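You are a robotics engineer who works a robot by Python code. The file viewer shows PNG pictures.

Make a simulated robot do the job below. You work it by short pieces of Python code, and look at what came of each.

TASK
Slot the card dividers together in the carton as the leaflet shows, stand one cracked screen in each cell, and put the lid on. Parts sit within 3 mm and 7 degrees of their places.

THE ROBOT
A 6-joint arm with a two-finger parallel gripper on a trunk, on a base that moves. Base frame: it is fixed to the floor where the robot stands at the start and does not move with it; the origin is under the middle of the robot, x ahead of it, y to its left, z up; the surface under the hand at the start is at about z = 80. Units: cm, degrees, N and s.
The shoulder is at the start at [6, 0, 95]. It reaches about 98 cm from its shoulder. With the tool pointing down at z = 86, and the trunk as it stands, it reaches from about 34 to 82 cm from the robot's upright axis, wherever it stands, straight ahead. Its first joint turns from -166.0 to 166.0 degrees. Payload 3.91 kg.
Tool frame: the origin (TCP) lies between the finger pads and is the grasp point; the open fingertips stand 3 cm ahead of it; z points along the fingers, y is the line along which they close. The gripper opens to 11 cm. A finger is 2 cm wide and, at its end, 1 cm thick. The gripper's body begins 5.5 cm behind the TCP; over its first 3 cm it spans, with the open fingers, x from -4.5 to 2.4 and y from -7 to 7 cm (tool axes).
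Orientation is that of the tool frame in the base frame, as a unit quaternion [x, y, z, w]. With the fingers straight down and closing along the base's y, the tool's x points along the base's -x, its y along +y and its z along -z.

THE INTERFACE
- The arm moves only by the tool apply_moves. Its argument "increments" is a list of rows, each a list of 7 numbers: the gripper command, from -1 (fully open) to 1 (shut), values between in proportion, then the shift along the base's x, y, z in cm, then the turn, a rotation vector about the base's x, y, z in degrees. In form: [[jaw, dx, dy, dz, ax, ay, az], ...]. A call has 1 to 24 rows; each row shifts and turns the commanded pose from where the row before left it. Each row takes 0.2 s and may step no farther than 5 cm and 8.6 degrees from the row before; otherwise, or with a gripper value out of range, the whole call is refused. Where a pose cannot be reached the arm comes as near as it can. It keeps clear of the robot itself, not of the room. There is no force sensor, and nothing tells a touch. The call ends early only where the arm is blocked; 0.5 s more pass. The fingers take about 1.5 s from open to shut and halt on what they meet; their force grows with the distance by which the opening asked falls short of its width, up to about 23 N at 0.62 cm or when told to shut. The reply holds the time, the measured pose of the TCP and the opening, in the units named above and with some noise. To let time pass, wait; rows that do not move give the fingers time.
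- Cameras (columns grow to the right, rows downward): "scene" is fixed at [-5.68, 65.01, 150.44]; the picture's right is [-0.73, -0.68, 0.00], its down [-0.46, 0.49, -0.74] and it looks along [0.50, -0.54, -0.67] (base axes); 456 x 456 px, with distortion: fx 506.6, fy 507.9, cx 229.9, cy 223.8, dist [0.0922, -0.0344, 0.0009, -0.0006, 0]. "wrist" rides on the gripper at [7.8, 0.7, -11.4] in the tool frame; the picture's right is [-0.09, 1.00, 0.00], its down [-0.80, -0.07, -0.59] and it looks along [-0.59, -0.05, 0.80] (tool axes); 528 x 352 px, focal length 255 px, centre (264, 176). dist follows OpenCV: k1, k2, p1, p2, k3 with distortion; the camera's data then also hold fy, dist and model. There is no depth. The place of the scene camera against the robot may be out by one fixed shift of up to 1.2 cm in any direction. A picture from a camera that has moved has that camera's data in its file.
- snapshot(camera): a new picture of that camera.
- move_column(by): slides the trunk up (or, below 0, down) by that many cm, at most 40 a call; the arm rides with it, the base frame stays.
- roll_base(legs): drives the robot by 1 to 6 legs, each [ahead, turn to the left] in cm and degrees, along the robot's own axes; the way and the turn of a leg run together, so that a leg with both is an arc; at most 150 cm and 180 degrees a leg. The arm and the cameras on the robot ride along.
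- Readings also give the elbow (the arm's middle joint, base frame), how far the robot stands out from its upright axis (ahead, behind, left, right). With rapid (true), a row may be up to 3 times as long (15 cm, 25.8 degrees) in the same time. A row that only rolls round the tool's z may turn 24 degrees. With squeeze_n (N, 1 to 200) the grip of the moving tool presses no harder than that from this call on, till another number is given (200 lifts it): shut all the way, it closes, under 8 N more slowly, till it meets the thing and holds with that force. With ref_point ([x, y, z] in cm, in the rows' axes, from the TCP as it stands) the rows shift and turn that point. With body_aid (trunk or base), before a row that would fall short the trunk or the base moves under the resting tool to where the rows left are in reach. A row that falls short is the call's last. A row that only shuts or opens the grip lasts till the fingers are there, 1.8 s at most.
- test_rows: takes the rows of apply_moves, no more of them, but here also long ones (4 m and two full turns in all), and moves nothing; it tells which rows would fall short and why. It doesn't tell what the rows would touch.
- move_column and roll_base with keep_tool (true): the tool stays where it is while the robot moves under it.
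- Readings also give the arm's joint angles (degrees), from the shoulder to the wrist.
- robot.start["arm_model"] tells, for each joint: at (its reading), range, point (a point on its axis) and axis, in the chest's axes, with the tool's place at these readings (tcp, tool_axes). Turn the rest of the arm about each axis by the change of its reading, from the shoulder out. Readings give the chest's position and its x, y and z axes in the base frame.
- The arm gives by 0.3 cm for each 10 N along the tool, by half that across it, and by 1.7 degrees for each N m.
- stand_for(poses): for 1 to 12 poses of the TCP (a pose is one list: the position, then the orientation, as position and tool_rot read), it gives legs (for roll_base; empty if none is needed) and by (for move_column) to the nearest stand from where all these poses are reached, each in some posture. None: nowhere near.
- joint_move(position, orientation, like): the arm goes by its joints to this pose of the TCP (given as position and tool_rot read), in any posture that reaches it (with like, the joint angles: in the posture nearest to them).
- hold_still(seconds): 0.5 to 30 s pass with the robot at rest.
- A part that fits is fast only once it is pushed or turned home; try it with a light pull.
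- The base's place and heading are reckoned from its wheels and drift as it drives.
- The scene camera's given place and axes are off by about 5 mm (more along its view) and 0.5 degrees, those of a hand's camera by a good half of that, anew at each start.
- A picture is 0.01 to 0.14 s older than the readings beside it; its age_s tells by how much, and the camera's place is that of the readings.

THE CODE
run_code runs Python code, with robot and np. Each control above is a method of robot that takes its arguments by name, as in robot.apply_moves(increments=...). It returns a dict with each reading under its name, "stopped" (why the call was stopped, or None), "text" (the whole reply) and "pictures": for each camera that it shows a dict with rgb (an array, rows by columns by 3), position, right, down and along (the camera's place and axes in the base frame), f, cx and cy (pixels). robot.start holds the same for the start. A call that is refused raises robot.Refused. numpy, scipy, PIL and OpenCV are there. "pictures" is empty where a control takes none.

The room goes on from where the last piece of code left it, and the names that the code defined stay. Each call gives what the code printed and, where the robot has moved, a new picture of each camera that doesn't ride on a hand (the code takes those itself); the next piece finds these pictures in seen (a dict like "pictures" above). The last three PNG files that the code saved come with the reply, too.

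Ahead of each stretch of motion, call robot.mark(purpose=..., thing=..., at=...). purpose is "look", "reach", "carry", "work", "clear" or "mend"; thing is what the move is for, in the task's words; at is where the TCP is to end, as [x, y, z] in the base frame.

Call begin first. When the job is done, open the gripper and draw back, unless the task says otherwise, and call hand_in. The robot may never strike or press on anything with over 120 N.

Request:
begin()

```text
The code runs in /workdir/runs/start0.
time: 0.0
position: [42.84, 2.26, 109.03]
tool_rot: [0.0, 1.0, 0.0, 0.0]
width: 10.96
joint angles: [-3.6, -5.1, 0.0, 109.7, 0.0, 75.4, 3.6]
elbow: [6.03, -0.18, 135.0]
trunk travel left (down, up): [-37.5, 23.5]
robot x, y, heading: [0.02, 0.14, 0.3]
stands out: [47.4, 26.0, 26.3, 26.3]
chest position: [-0.0, -0.02, 94.95]
chest axes: [[1.0, 0.0, 0.0], [0.0, 1.0, 0.0], [0.0, 0.0, 1.0]]
at 0 s; pictures: scene
```

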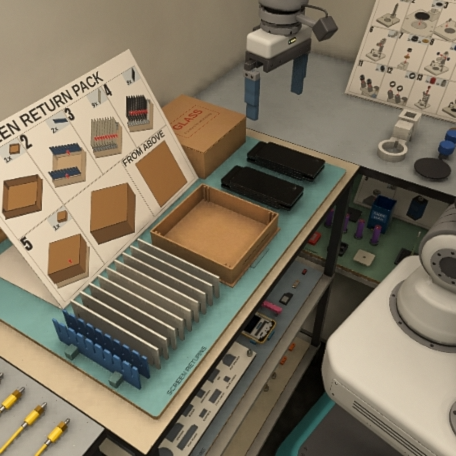

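```python
import numpy as np, cv2
from PIL import Image
print(robot.start.keys())
print(robot.start['arm_model'])
r=robot.snapshot(camera='wrist'); print(r['text'])
w=r['pictures']['wrist']; print({k:v for k,v in w.items() if k!='rgb'})
s=robot.snapshot(camera='scene')['pictures']['scene']; print({k:v for k,v in s.items() if k!='rgb'})
def save(name,img,k=2):
    img=np.asarray(img)
    Image.fromarray(img.astype(np.uint8)).resize((int(img.shape[1]*k),int(img.shape[0]*k)),Image.LANCZOS).save(name)
save('w.png',w['rgb'],2.5); save('s.png',s['rgb'],3)
```

```text
dict_keys(['stopped', 'text', 'time', 'position', 'tool_rot', 'width', 'joint angles', 'elbow', 'trunk travel left (down, up)', 'robot x, y, heading', 'stands out', 'chest position', 'chest axes', 'pictures', 'arm_model'])
{'at': [-3.57, -5.12, 0.0, 109.73, 0.0, 75.39, 3.57], 'range': [[-164.0, 164.0], [-84.0, 118.0], [0.0, 0.0], [2.0, 147.0], [-164.0, 164.0], [-115.0, 115.0], [-172.0, 172.0]], 'point': [[6.0, 0.0, -15.98], [6.0, 0.0, 0.02], [4.93, -0.07, 11.97], [6.19, 0.01, 40.19], [18.58, 0.78, 40.87], [42.87, 2.29, 34.52], [42.88, 2.29, 27.52]], 'axis': [[0.0, 0.0, -1.0], [-0.0622, 0.9981, 0.0], [0.0, 0.0, 0.0], [-0.0622, 0.9981, 0.0], [0.9658, 0.0602, -0.2522], [-0.0622, 0.9981, -0.0001], [0.0001, -0.0001, -1.0]], 'slides': [False, False, False, False, False, False, False], 'tcp': [42.88, 2.29, 14.02], 'tool_axes': [[-1.0, 0.0, -0.0001], [0.0, 1.0, -0.0001], [0.0001, -0.0001, -1.0]]}
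taken
{'position': array([ 35.11,   3.07, 120.41]), 'right': array([0.0884, 0.9961, 0.0011]), 'down': array([ 0.8   , -0.0717,  0.5957]), 'along': array([ 0.5935, -0.0518, -0.8032]), 'f': 254.6, 'cx': 264.0, 'cy': 176.0, 'age_s': 0.1}
{'position': array([ -5.68,  65.01, 150.44]), 'right': array([-0.7329, -0.6804,  0.    ]), 'down': array([-0.457 ,  0.4922, -0.7409]), 'along': array([ 0.5041, -0.543 , -0.6717]), 'f': 506.6, 'cx': 229.9, 'cy': 223.8, 'fy': 507.9, 'dist': array([ 0.0922, -0.0344,  0.0009, -0.0006,  0.    ]), 'model': 'radial', 'age_s': 0.09}
at 0 s; pictures: w.png, s.png
```

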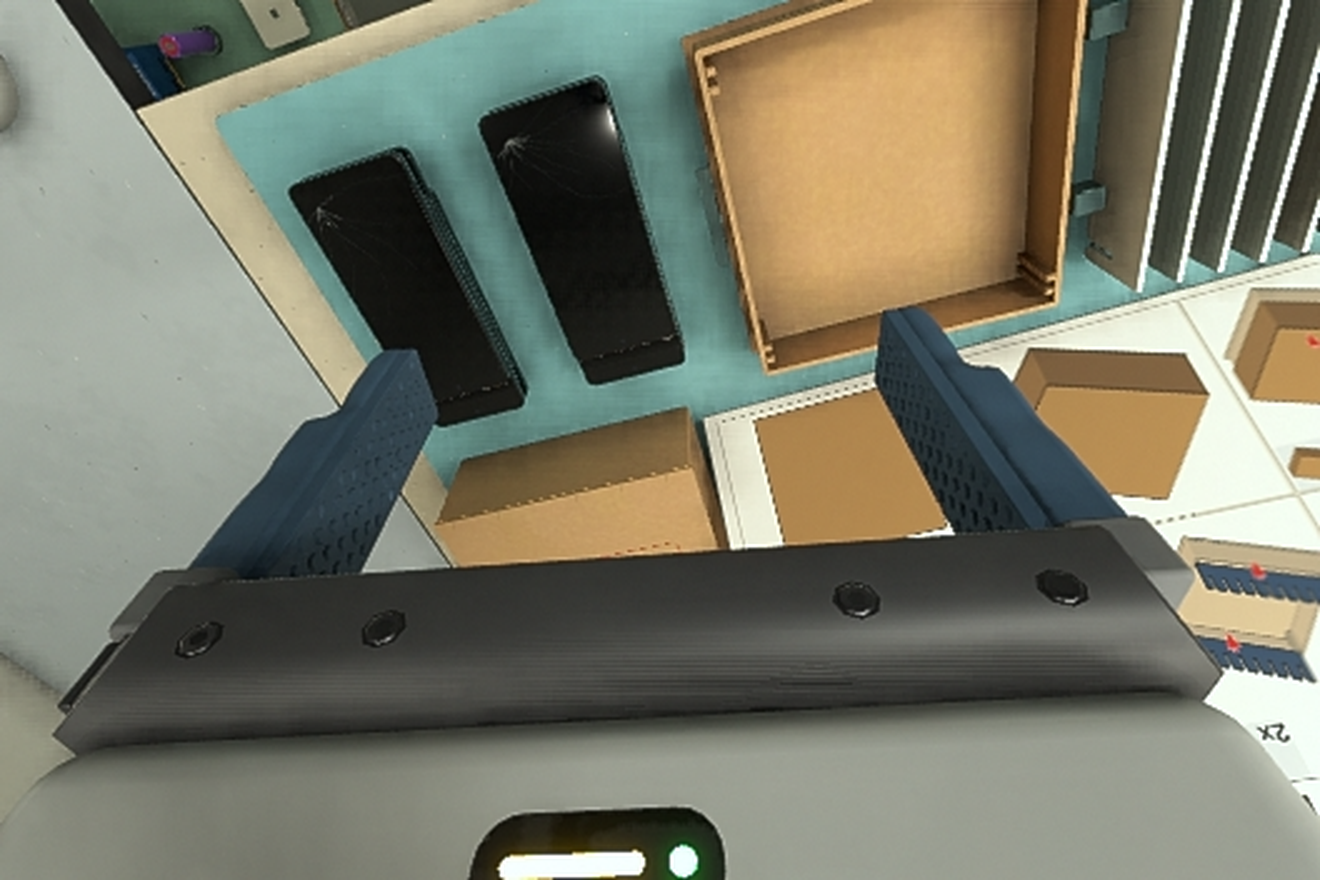

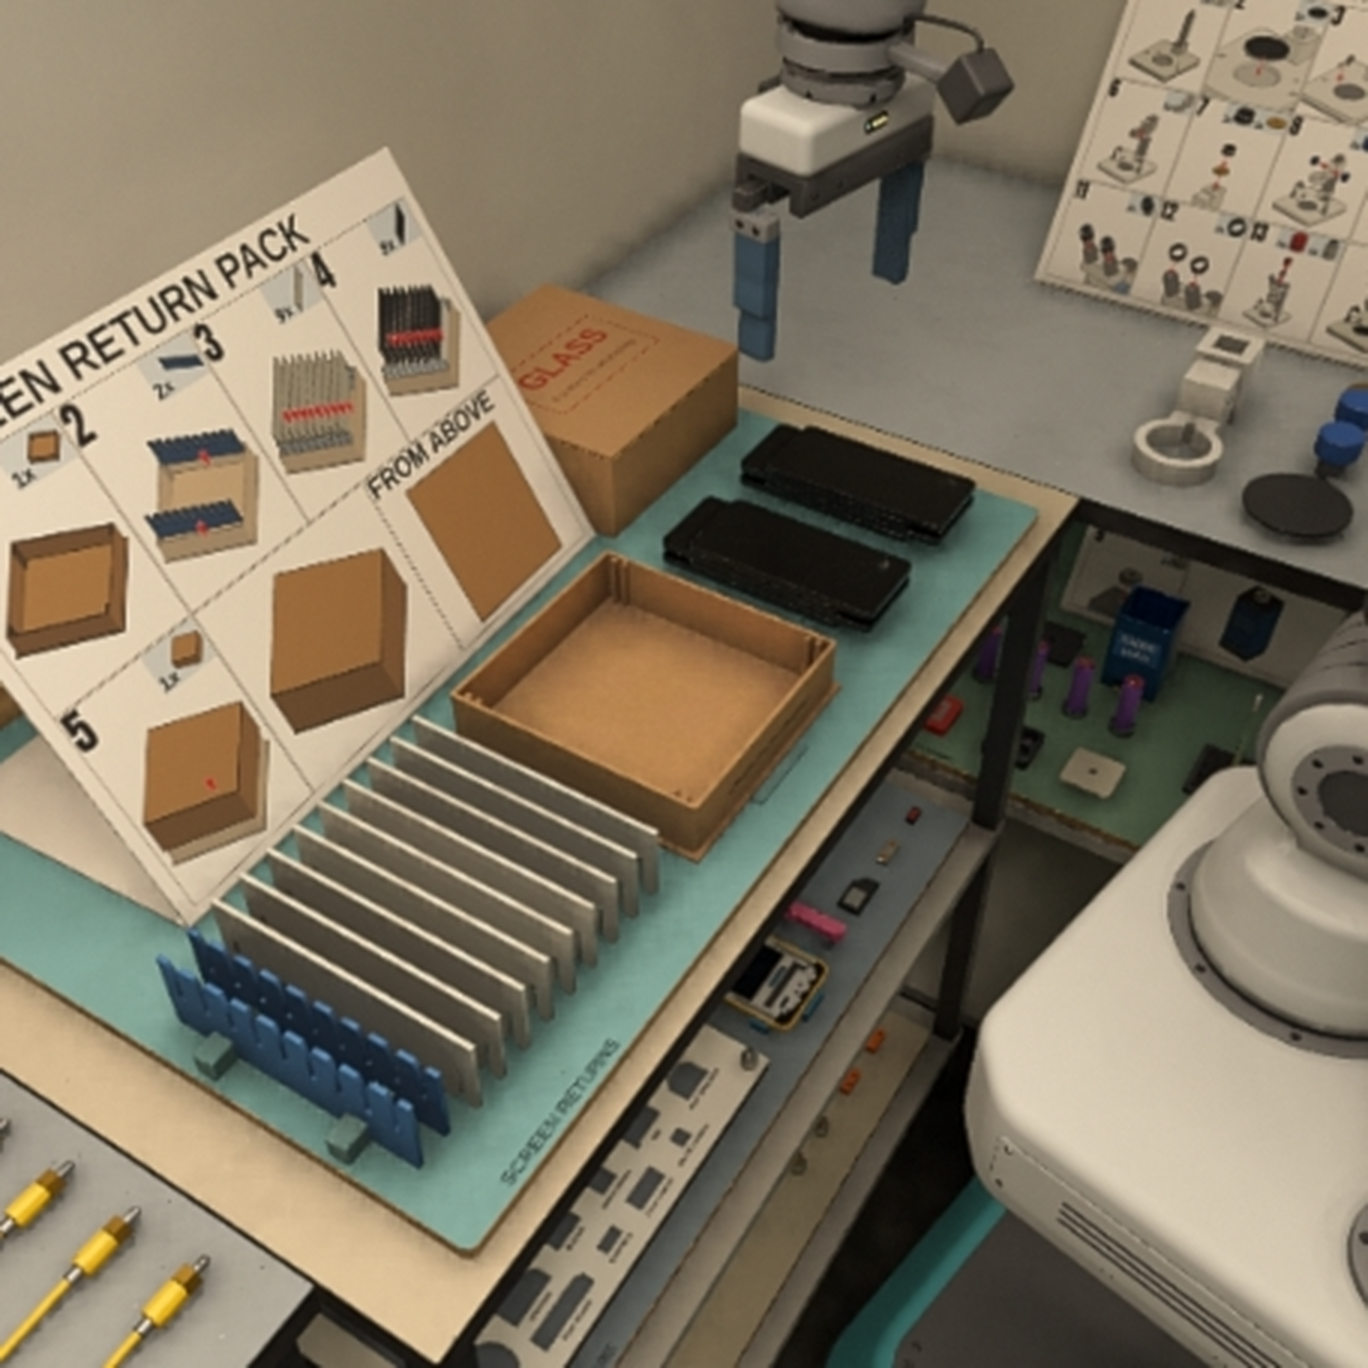

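```python
def snap(cam,n=6):
    ps=[robot.snapshot(camera=cam)['pictures'][cam] for i in range(n)]
    p=dict(ps[-1]); p['rgb']=np.mean([q['rgb'].astype(np.float32) for q in ps],0)
    for k in ['position','right','down','along']:
        p[k]=np.mean([q[k] for q in ps],0)
    return p
def crop(name,p,x0,y0,x1,y1,k=6,gamma=1.0,grid=True):
    img=np.clip(p['rgb'] if isinstance(p,dict) else p,0,255).astype(np.float32)
    img=255*(img/255)**gamma
    M=np.array([[k,0,-(x0-0.5)*k-0.5],[0,k,-(y0-0.5)*k-0.5]],float)
    o=cv2.warpAffine(img,M,(int((x1-x0)*k),int((y1-y0)*k)),flags=cv2.INTER_CUBIC)
    o=np.clip(o,0,255).astype(np.uint8).copy()
    if grid:
        st=10 if k>=5 else 20
        for x in range((x0//st+1)*st,x1,st):
            X=int((x-x0+.5)*k); cv2.line(o,(X,0),(X,8),(255,255,0),1); cv2.putText(o,str(x),(X-12,20),0,0.38,(255,255,0),1)
        for y in range((y0//st+1)*st,y1,st):
            Y=int((y-y0+.5)*k); cv2.line(o,(0,Y),(8,Y),(255,255,0),1); cv2.putText(o,str(y),(10,Y+4),0,0.38,(255,255,0),1)
    if name: Image.fromarray(o).save(name)
    return o
S0=snap('scene',16); W0=snap('wrist',16)
crop('a.png',S0,0,50,200,310,5)
crop('b.png',S0,140,120,340,300,7,0.6)
crop('c.png',S0,40,225,240,410,7,0.8)
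```

```text
at 0 s; pictures: a.png, b.png, c.png
```

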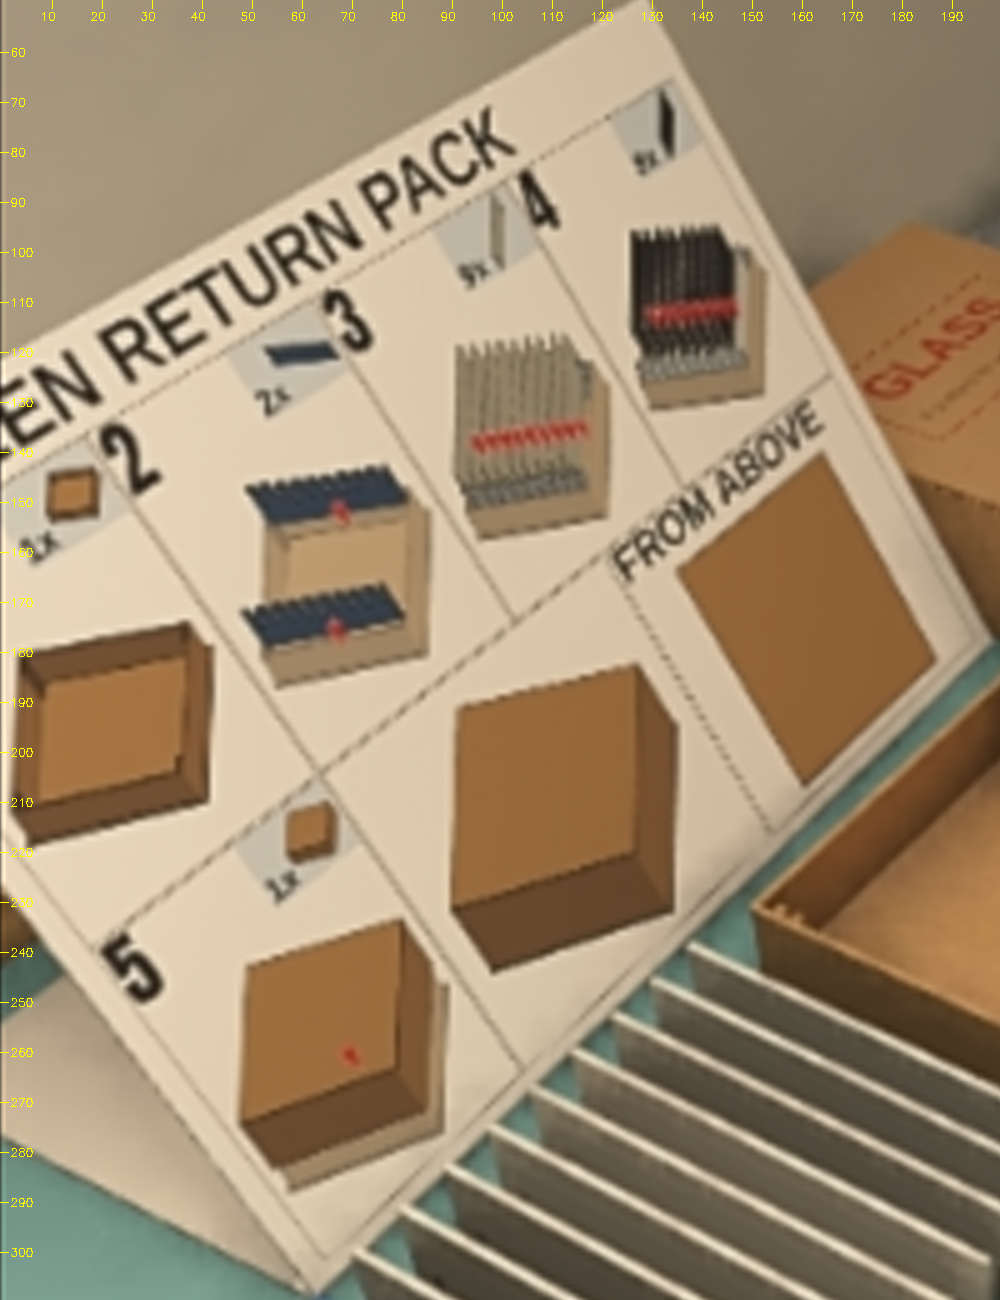

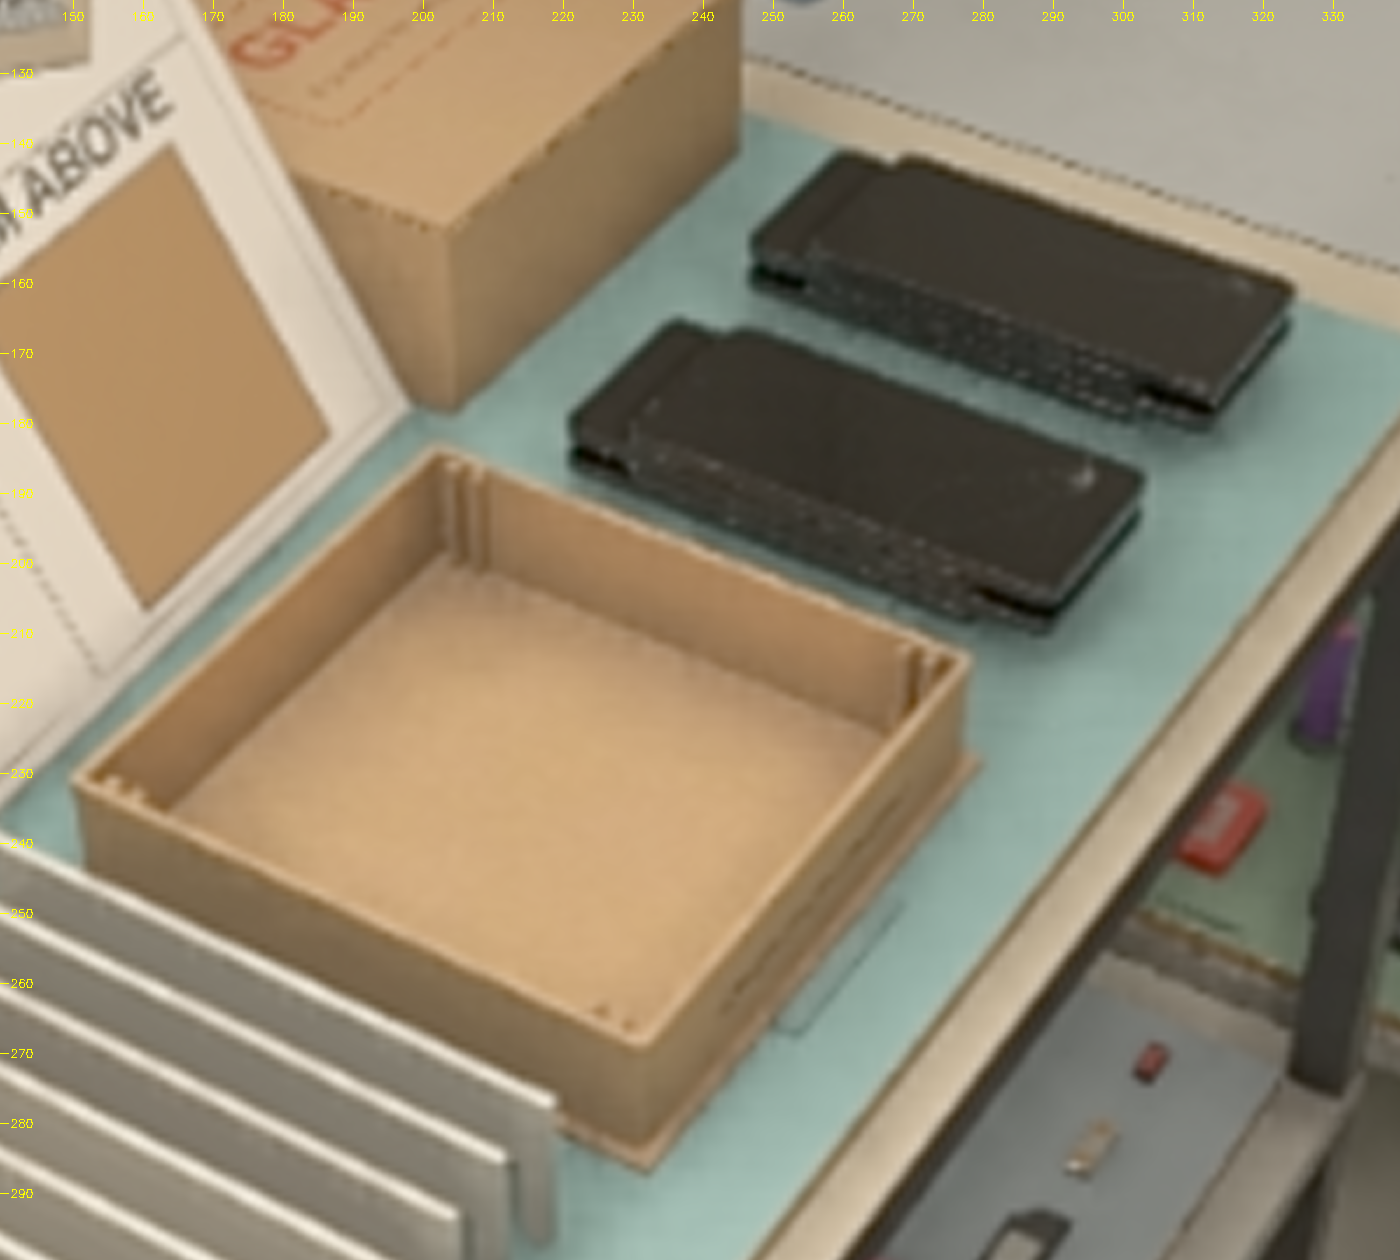

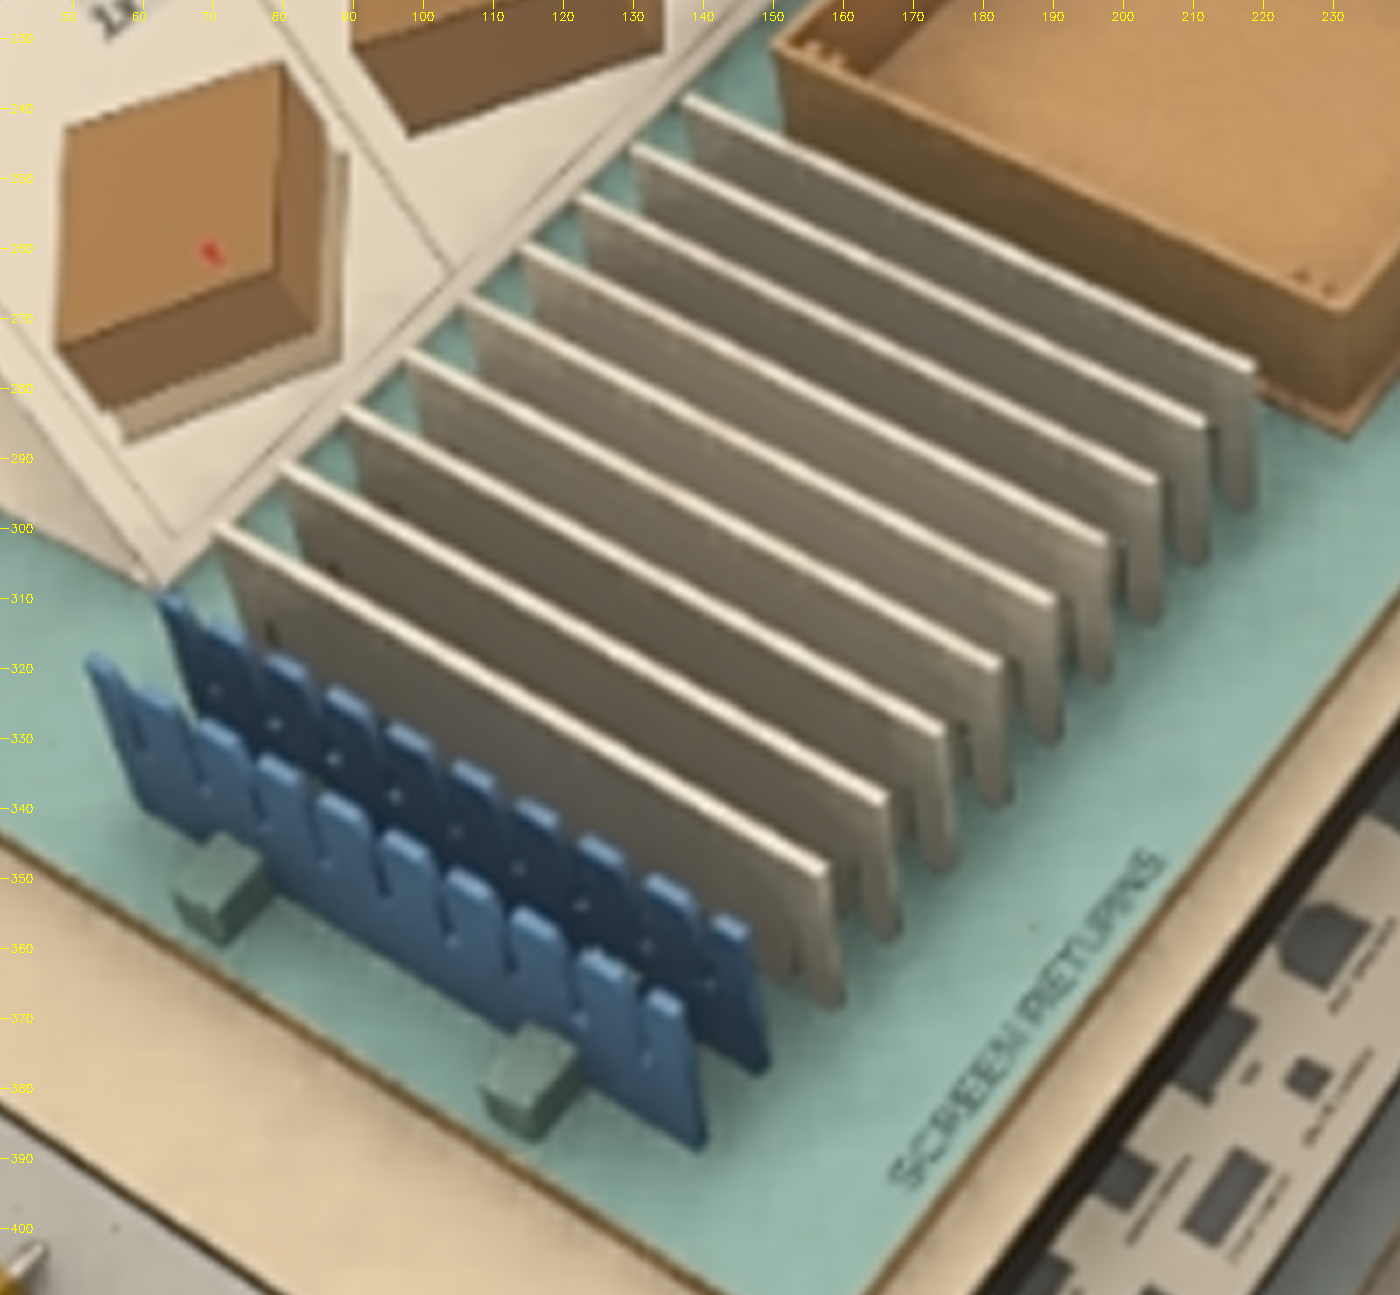

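```python
crop('a.png',W0,260,0,460,160,7)
crop('b.png',W0,100,20,290,180,7,0.5)
crop('c.png',W0,400,0,528,140,9,0.8)
```

```text
at 0 s; pictures: a.png, b.png, c.png
```

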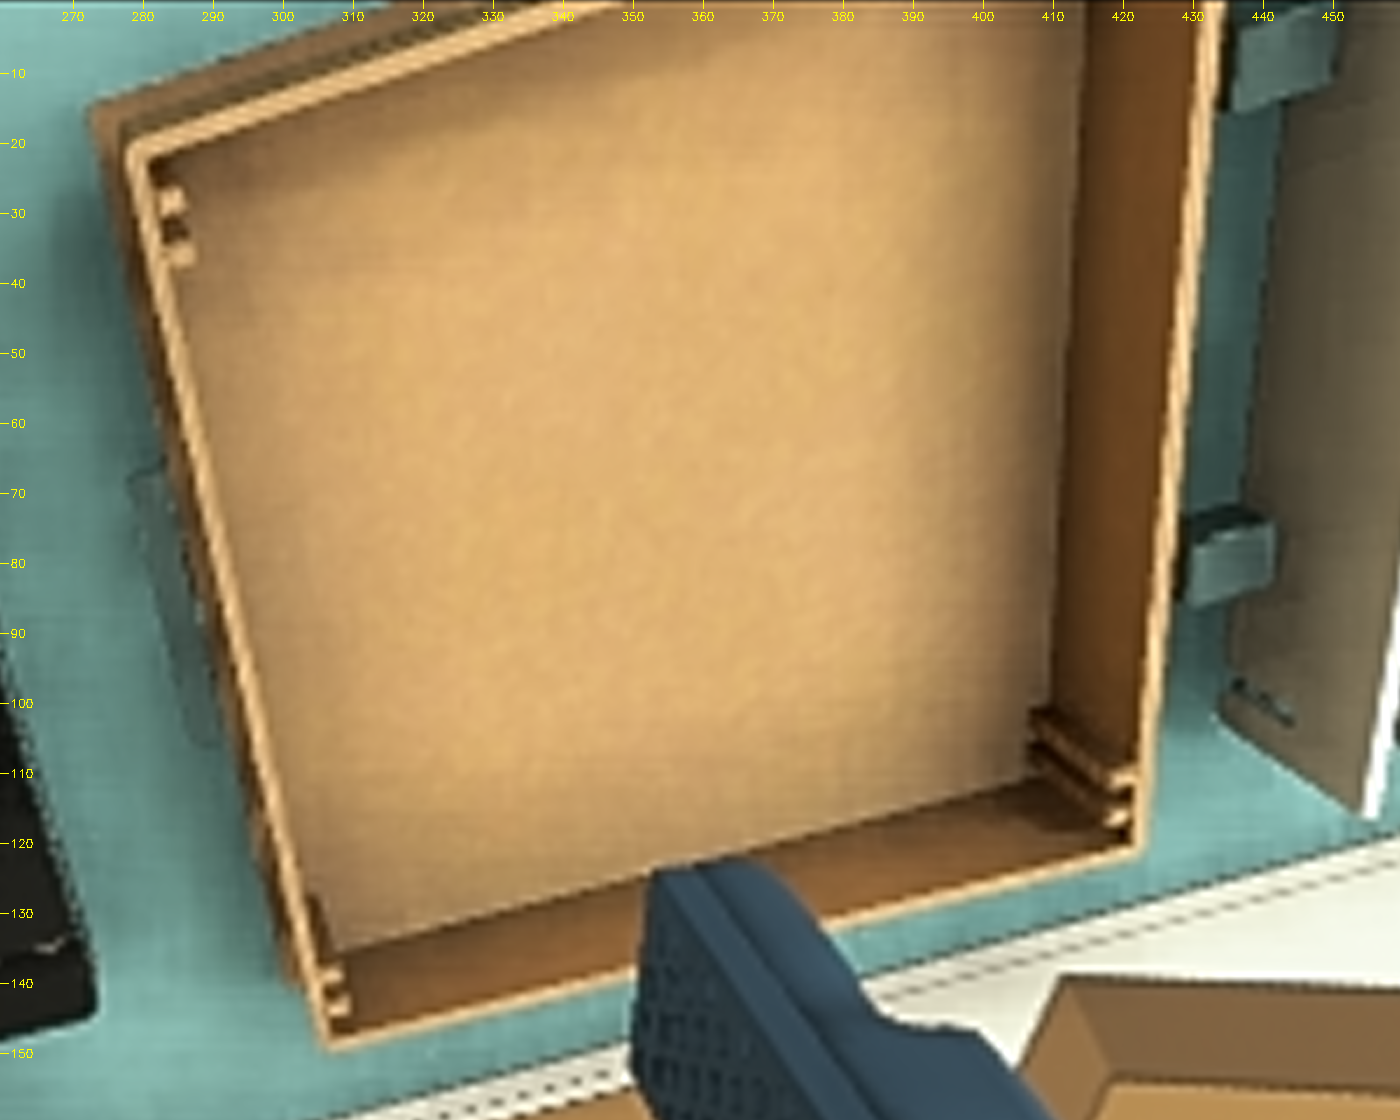

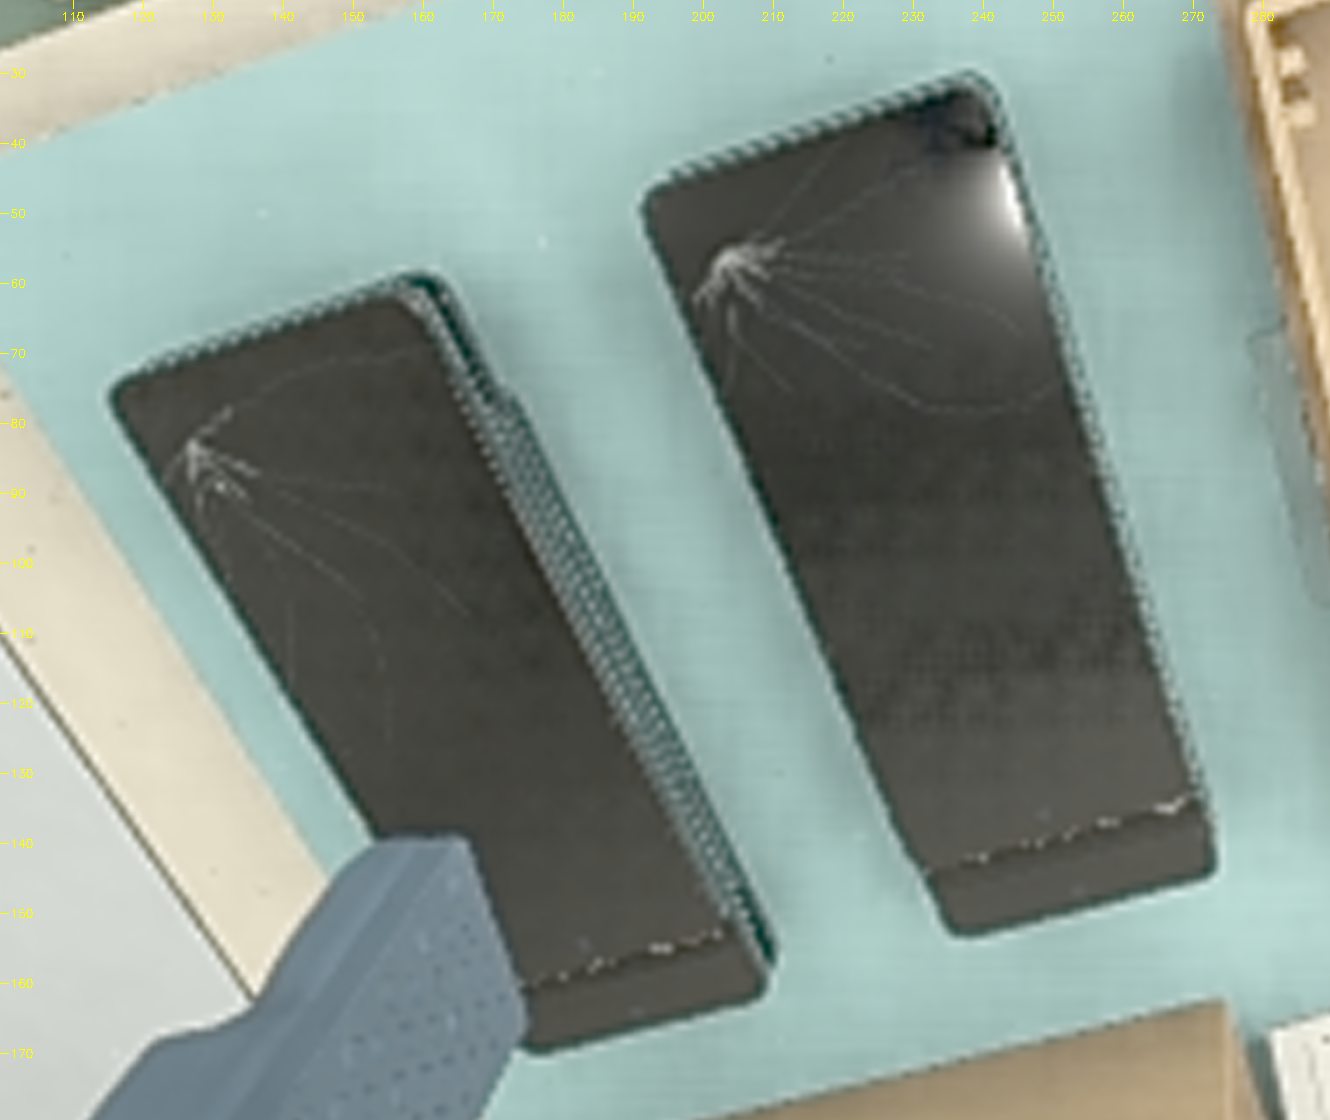

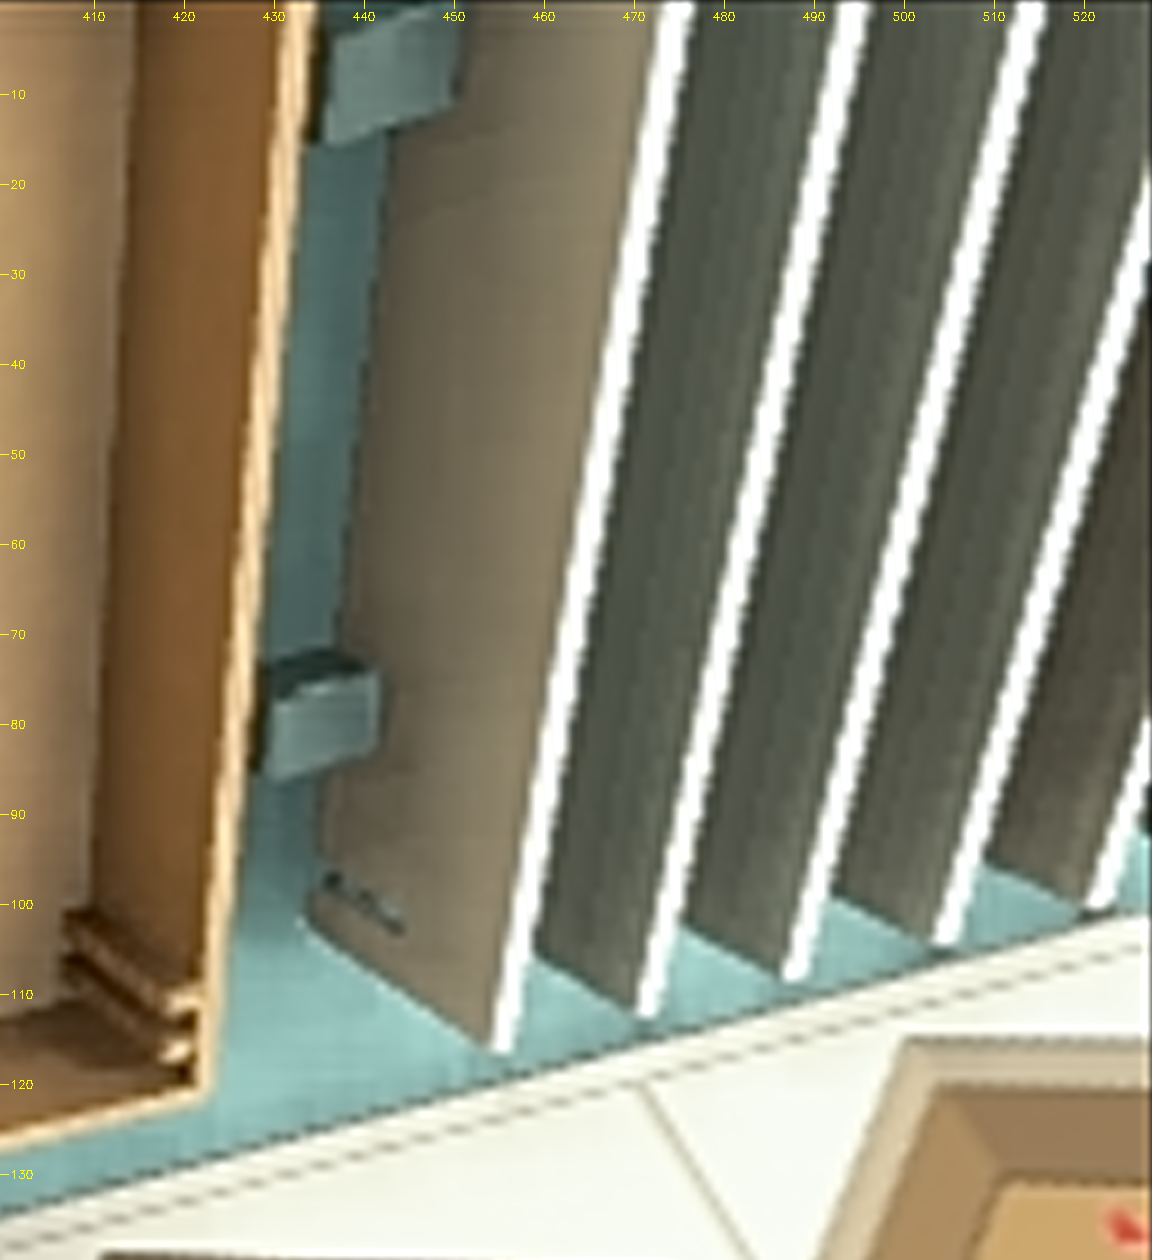

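```python
from scipy.spatial.transform import Rotation as Rot
from scipy.optimize import least_squares
np.set_printoptions(precision=2,suppress=True,linewidth=150)
def Kd(p):
    K=np.array([[p['f'],0,p['cx']],[0,p.get('fy',p['f']),p['cy']],[0,0,1.]]); return K,np.array(p.get('dist',np.zeros(5)),float)
def Rc(p):
    M=np.array([p['right'],p['down'],p['along']]).T
    u,s,vt=np.linalg.svd(M); return u@vt
def ray(p,uv):
    K,d=Kd(p); q=cv2.undistortPoints(np.array([[uv]],float),K,d)[0,0]
    v=Rc(p)@np.array([q[0],q[1],1]); return np.array(p['position'],float),v/np.linalg.norm(v)
def proj(p,X):
    X=np.atleast_2d(np.array(X,float)); K,d=Kd(p)
    c=(X-p['position'])@Rc(p)
    x=c[:,0]/c[:,2]; y=c[:,1]/c[:,2]; r2=x*x+y*y
    f=1+d[0]*r2+d[1]*r2**2+d[4]*r2**3
    xd=x*f+2*d[2]*x*y+d[3]*(r2+2*x*x); yd=y*f+d[2]*(r2+2*y*y)+2*d[3]*x*y
    return np.c_[K[0,0]*xd+K[0,2],K[1,1]*yd+K[1,2]]
def onz(p,uv,z):
    o,v=ray(p,uv); return o+v*(z-o[2])/v[2]
def tri(*obs):
    A=np.zeros((3,3));b=np.zeros(3)
    for p,uv in obs:
        o,v=ray(p,uv); M=np.eye(3)-np.outer(v,v); A+=M;b+=M@o
    X=np.linalg.solve(A,b)
    return X,[np.round(proj(p,X)[0]-uv,1) for p,uv in obs]
pairs={'c near right':((277.8,213.3),(277.8,20.5)),'c far right':((202,183.3),(306.5,149.8)),'c far left':((150,230.3),(422.5,121.3)),
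'base near right':((280,228.7),(272,14.5)),
'card1 far top':((137.3,238.2),(455,116.3)),'card2':((129.8,245.4),(471.3,112.5)),'card3':((122,252.6),(487.6,108.3)),'card4':((114,260),(504.3,104.3)),'card5':((105.5,267.5),(521.2,100.2)),
'crack1':((294.5,187.5),(204,57.3)),'crack2':((317,160.3),(127,85)),
'lid top':((203.3,152.3),(276,186.5)),'lid bot':((204,178.5),(274.5,162.5)),'lid top2':((245.5,116.5),(175,209)),'lid bot2':((245.5,141),(184,184.5))}
for k,(a,b) in pairs.items(): print(k,*tri((S0,a),(W0,b)))
```

```text
c near right [38.2   4.34 85.86] [array([-0.9, -0.2]), array([-0.9, -1.5])]
c far right [55.62  7.8  86.17] [array([-1.1, -0.9]), array([-0.6, -1.7])]
c far left [52.45 24.44 86.17] [array([-0.8, -0.6]), array([-0.4, -1.2])]
base near right [37.82  3.77 81.66] [array([-1.2, -0.2]), array([-1.1, -1.7])]
card1 far top [51.54 28.03 87.25] [array([-0.7, -0.6]), array([-0.4, -1.2])]
card2 [51.16 30.07 87.2 ] [array([-0.9, -0.8]), array([-0.5, -1.4])]
card3 [50.78 32.08 87.15] [array([-0.8, -0.7]), array([-0.4, -1.3])]
card4 [50.4  34.1  87.12] [array([-0.9, -0.8]), array([-0.5, -1.4])]
card5 [50.05 36.13 87.08] [array([-0.8, -0.7]), array([-0.4, -1.3])]
crack1 [41.51 -5.37 84.83] [array([-1. , -0.1]), array([-1.1, -1.4])]
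crack2 [ 44.13 -16.99  84.4 ] [array([-1.1,  0. ]), array([-1.6, -1.3])]
lid top [60.1   2.71 89.21] [array([-0.7, -0.8]), array([-0.4, -1.4])]
lid bot [60.28  2.69 82.14] [array([-0.8, -0.7]), array([-0.4, -1.2])]
lid top2 [ 63.45 -14.53  89.11] [array([-0.9, -0.9]), array([-0.5, -1.6])]
lid bot2 [ 63.64 -14.88  82.14] [array([-1.1, -0.8]), array([-0.7, -1.6])]
at 0 s; pictures: none, as the robot has not moved
```

```python
TH=np.radians(11.1); U=np.array([np.cos(TH),np.sin(TH),0]); V=np.array([-np.sin(TH),np.cos(TH),0]); Z=np.array([0,0,1.])
B=np.array([U,V,Z]).T
def uvz(X): return np.array(X)@B
def xyz(q): return np.array(q,float)@B.T
def ortho(name,p,z,u0,u1,v0,v1,k=20,gamma=0.8,st=2):
    us=u1-(np.arange(int((u1-u0)*k))+.5)/k; vs=v1-(np.arange(int((v1-v0)*k))+.5)/k
    VV,UU=np.meshgrid(vs,us); X=xyz(np.c_[UU.ravel(),VV.ravel(),np.full(UU.size,z)])
    q=proj(p,X).reshape(UU.shape+(2,)).astype(np.float32)
    o=cv2.remap((255*(np.clip(p['rgb'],0,255)/255.)**gamma).astype(np.float32),q[...,0],q[...,1],cv2.INTER_CUBIC)
    o=np.clip(o,0,255).astype(np.uint8).copy()
    for u in range(int(np.ceil(u0/st))*st,int(u1)+1,st):
        Y=int((u1-u)*k); cv2.line(o,(0,Y),(8,Y),(255,255,0),1); cv2.putText(o,str(u),(10,Y+4),0,0.38,(255,255,0),1)
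    for v in range(int(np.ceil(v0/st))*st,int(v1)+1,st):
        X_=int((v1-v)*k); cv2.line(o,(X_,0),(X_,8),(255,255,0),1); cv2.putText(o,str(v),(X_-8,20),0,0.38,(255,255,0),1)
    if name: Image.fromarray(o).save(name)
    return o
for k,(a,b) in pairs.items(): print(k,uvz(tri((S0,a),(W0,b))[0]))
print('mat corner',uvz(tri((S0,(346,170)),(W0,(86.5,46.5)))[0]))
print('table corner',uvz(tri((S0,(359.5,166)),(W0,(54.5,43.5)))[0]))
ortho('a.png',S0,81.8,25,90,-45,55,14)
ortho('b.png',W0,81.8,25,75,-45,35,14)
ortho('c.png',S0,87.15,34,62,-10,45,25)
```

```text
c near right [38.32 -3.1  85.86]
c far right [56.09 -3.05 86.17]
c far left [56.18 13.89 86.17]
base near right [37.84 -3.58 81.66]
card1 far top [55.98 17.58 87.25]
card2 [56.   19.65 87.2 ]
card3 [56.01 21.71 87.15]
card4 [56.03 23.76 87.12]
card5 [56.07 25.82 87.08]
crack1 [ 39.7  -13.26  84.83]
crack2 [ 40.03 -25.17  84.4 ]
lid top [59.5  -8.91 89.21]
lid bot [59.67 -8.96 82.14]
lid top2 [ 59.46 -26.48  89.11]
lid bot2 [ 59.59 -26.86  82.14]
mat corner [ 34.35 -29.44  81.18]
table corner [ 32.78 -34.47  79.79]
at 0 s; pictures: a.png, b.png, c.png
```

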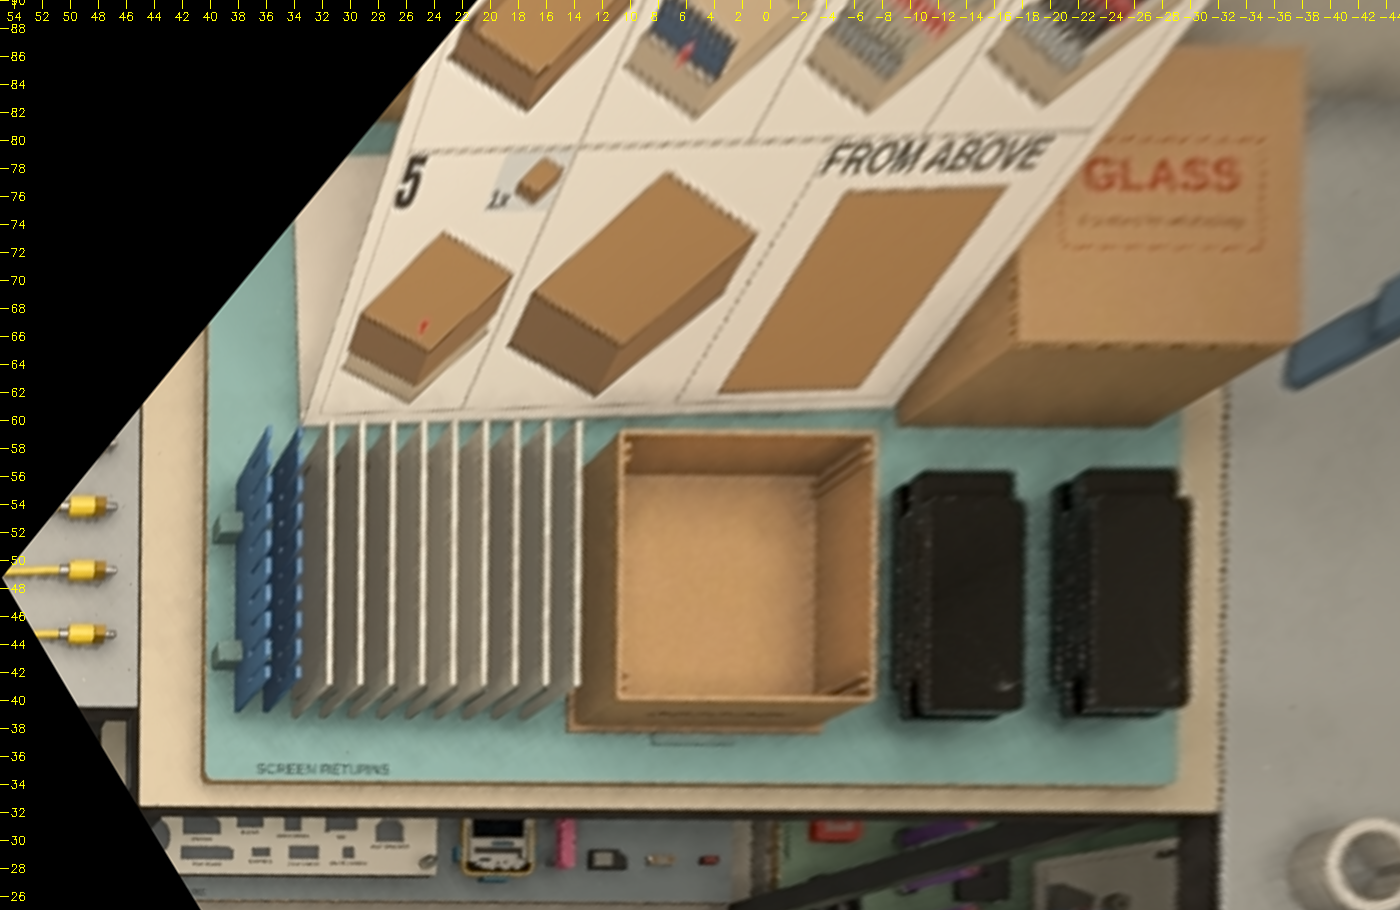

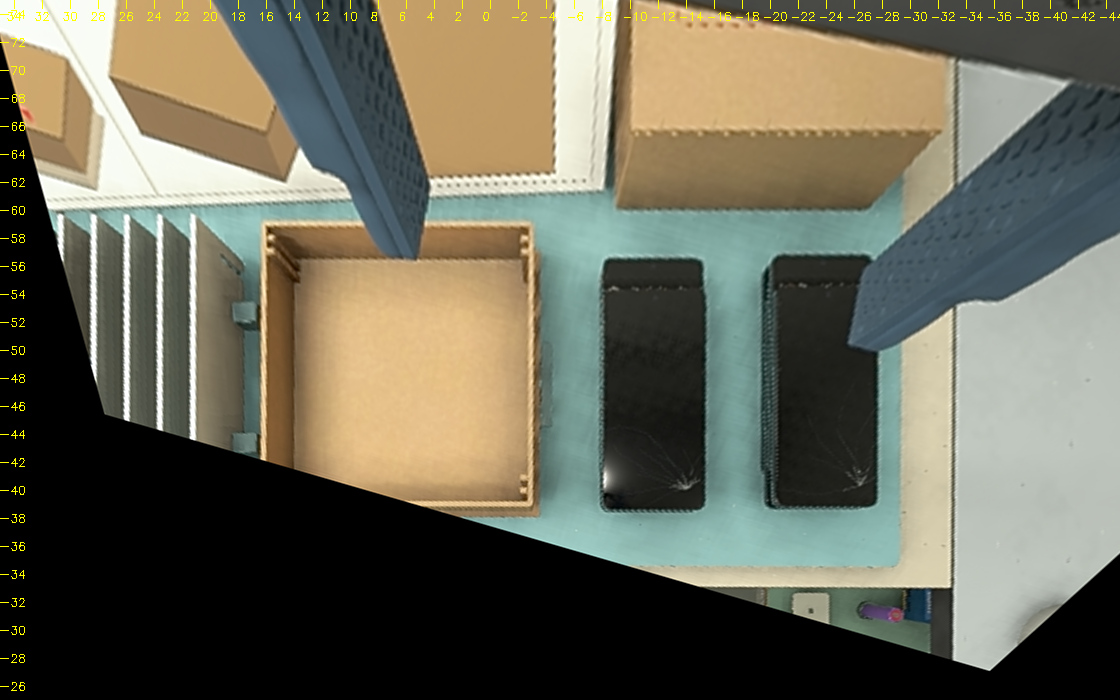

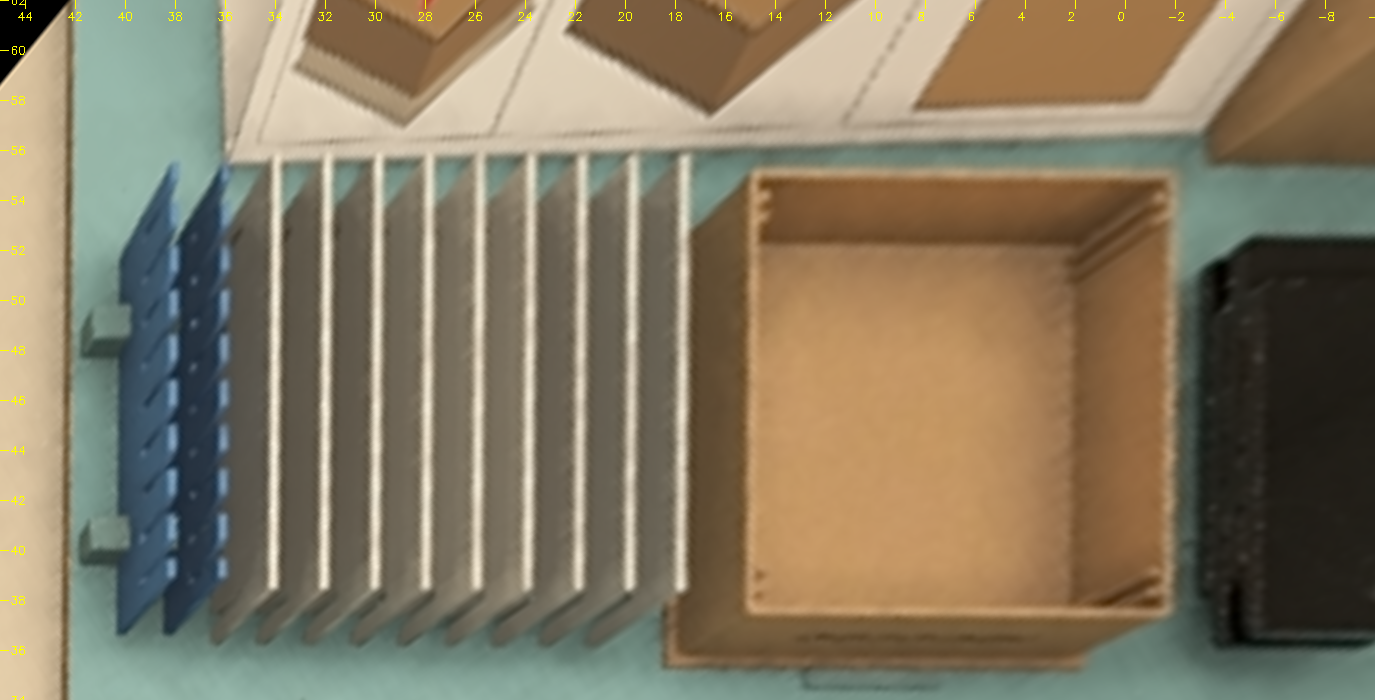

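```python
for i in range(4):
    r=robot.snapshot(camera='wrist'); p=r['pictures']['wrist']; print(p['position'],np.round(p['along'],4).tolist(),list(r.keys()))
o,v=ray(S0,(129,49)); t=(-8.3-o@V)/(v@V); print('leaflet top right',uvz(o+t*v), uvz(onz(S0,(198,178),81.8)), uvz(onz(S0,(62.5,309),81.8)))
print(np.linalg.norm(S0['rgb']-robot.snapshot(camera='scene')['pictures']['scene']['rgb'])/np.sqrt(S0['rgb'].size))
R0=Rot.from_quat(robot.start['tool_rot']).as_matrix(); P0=np.array(robot.start['position'])
print(R0.T@(W0['position']-P0), (R0.T@Rc(W0)).T.round(4).tolist())
print(robot.test_rows(increments=[[0,0,30,-10,0,0,11]]))
crop('a.png',W0,130,120,430,260,4,0.7)
```

```text
[ 35.11   3.07 120.41] [0.5935, -0.0518, -0.8032] ['stopped', 'text', 'taken', 'pictures']
[ 35.11   3.07 120.41] [0.5935, -0.0518, -0.8032] ['stopped', 'text', 'taken', 'pictures']
[ 35.11   3.07 120.41] [0.5935, -0.0518, -0.8032] ['stopped', 'text', 'taken', 'pictures']
[ 35.11   3.07 120.41] [0.5935, -0.0518, -0.8032] ['stopped', 'text', 'taken', 'pictures']
leaflet top right [ 75.76  -8.3  107.79] [60.89 -8.66 81.8 ] [59.56 33.48 81.8 ]
0.7889926799077498
[  7.73   0.81 -11.38] [[-0.0884, 0.9961, -0.0011], [-0.8, -0.0717, -0.5957], [-0.5935, -0.0518, 0.8032]]
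{'stopped': None, 'text': 'every row is in reach', 'every row is in reach': '', 'pictures': {}}
at 0 s; pictures: scene, a.png
```

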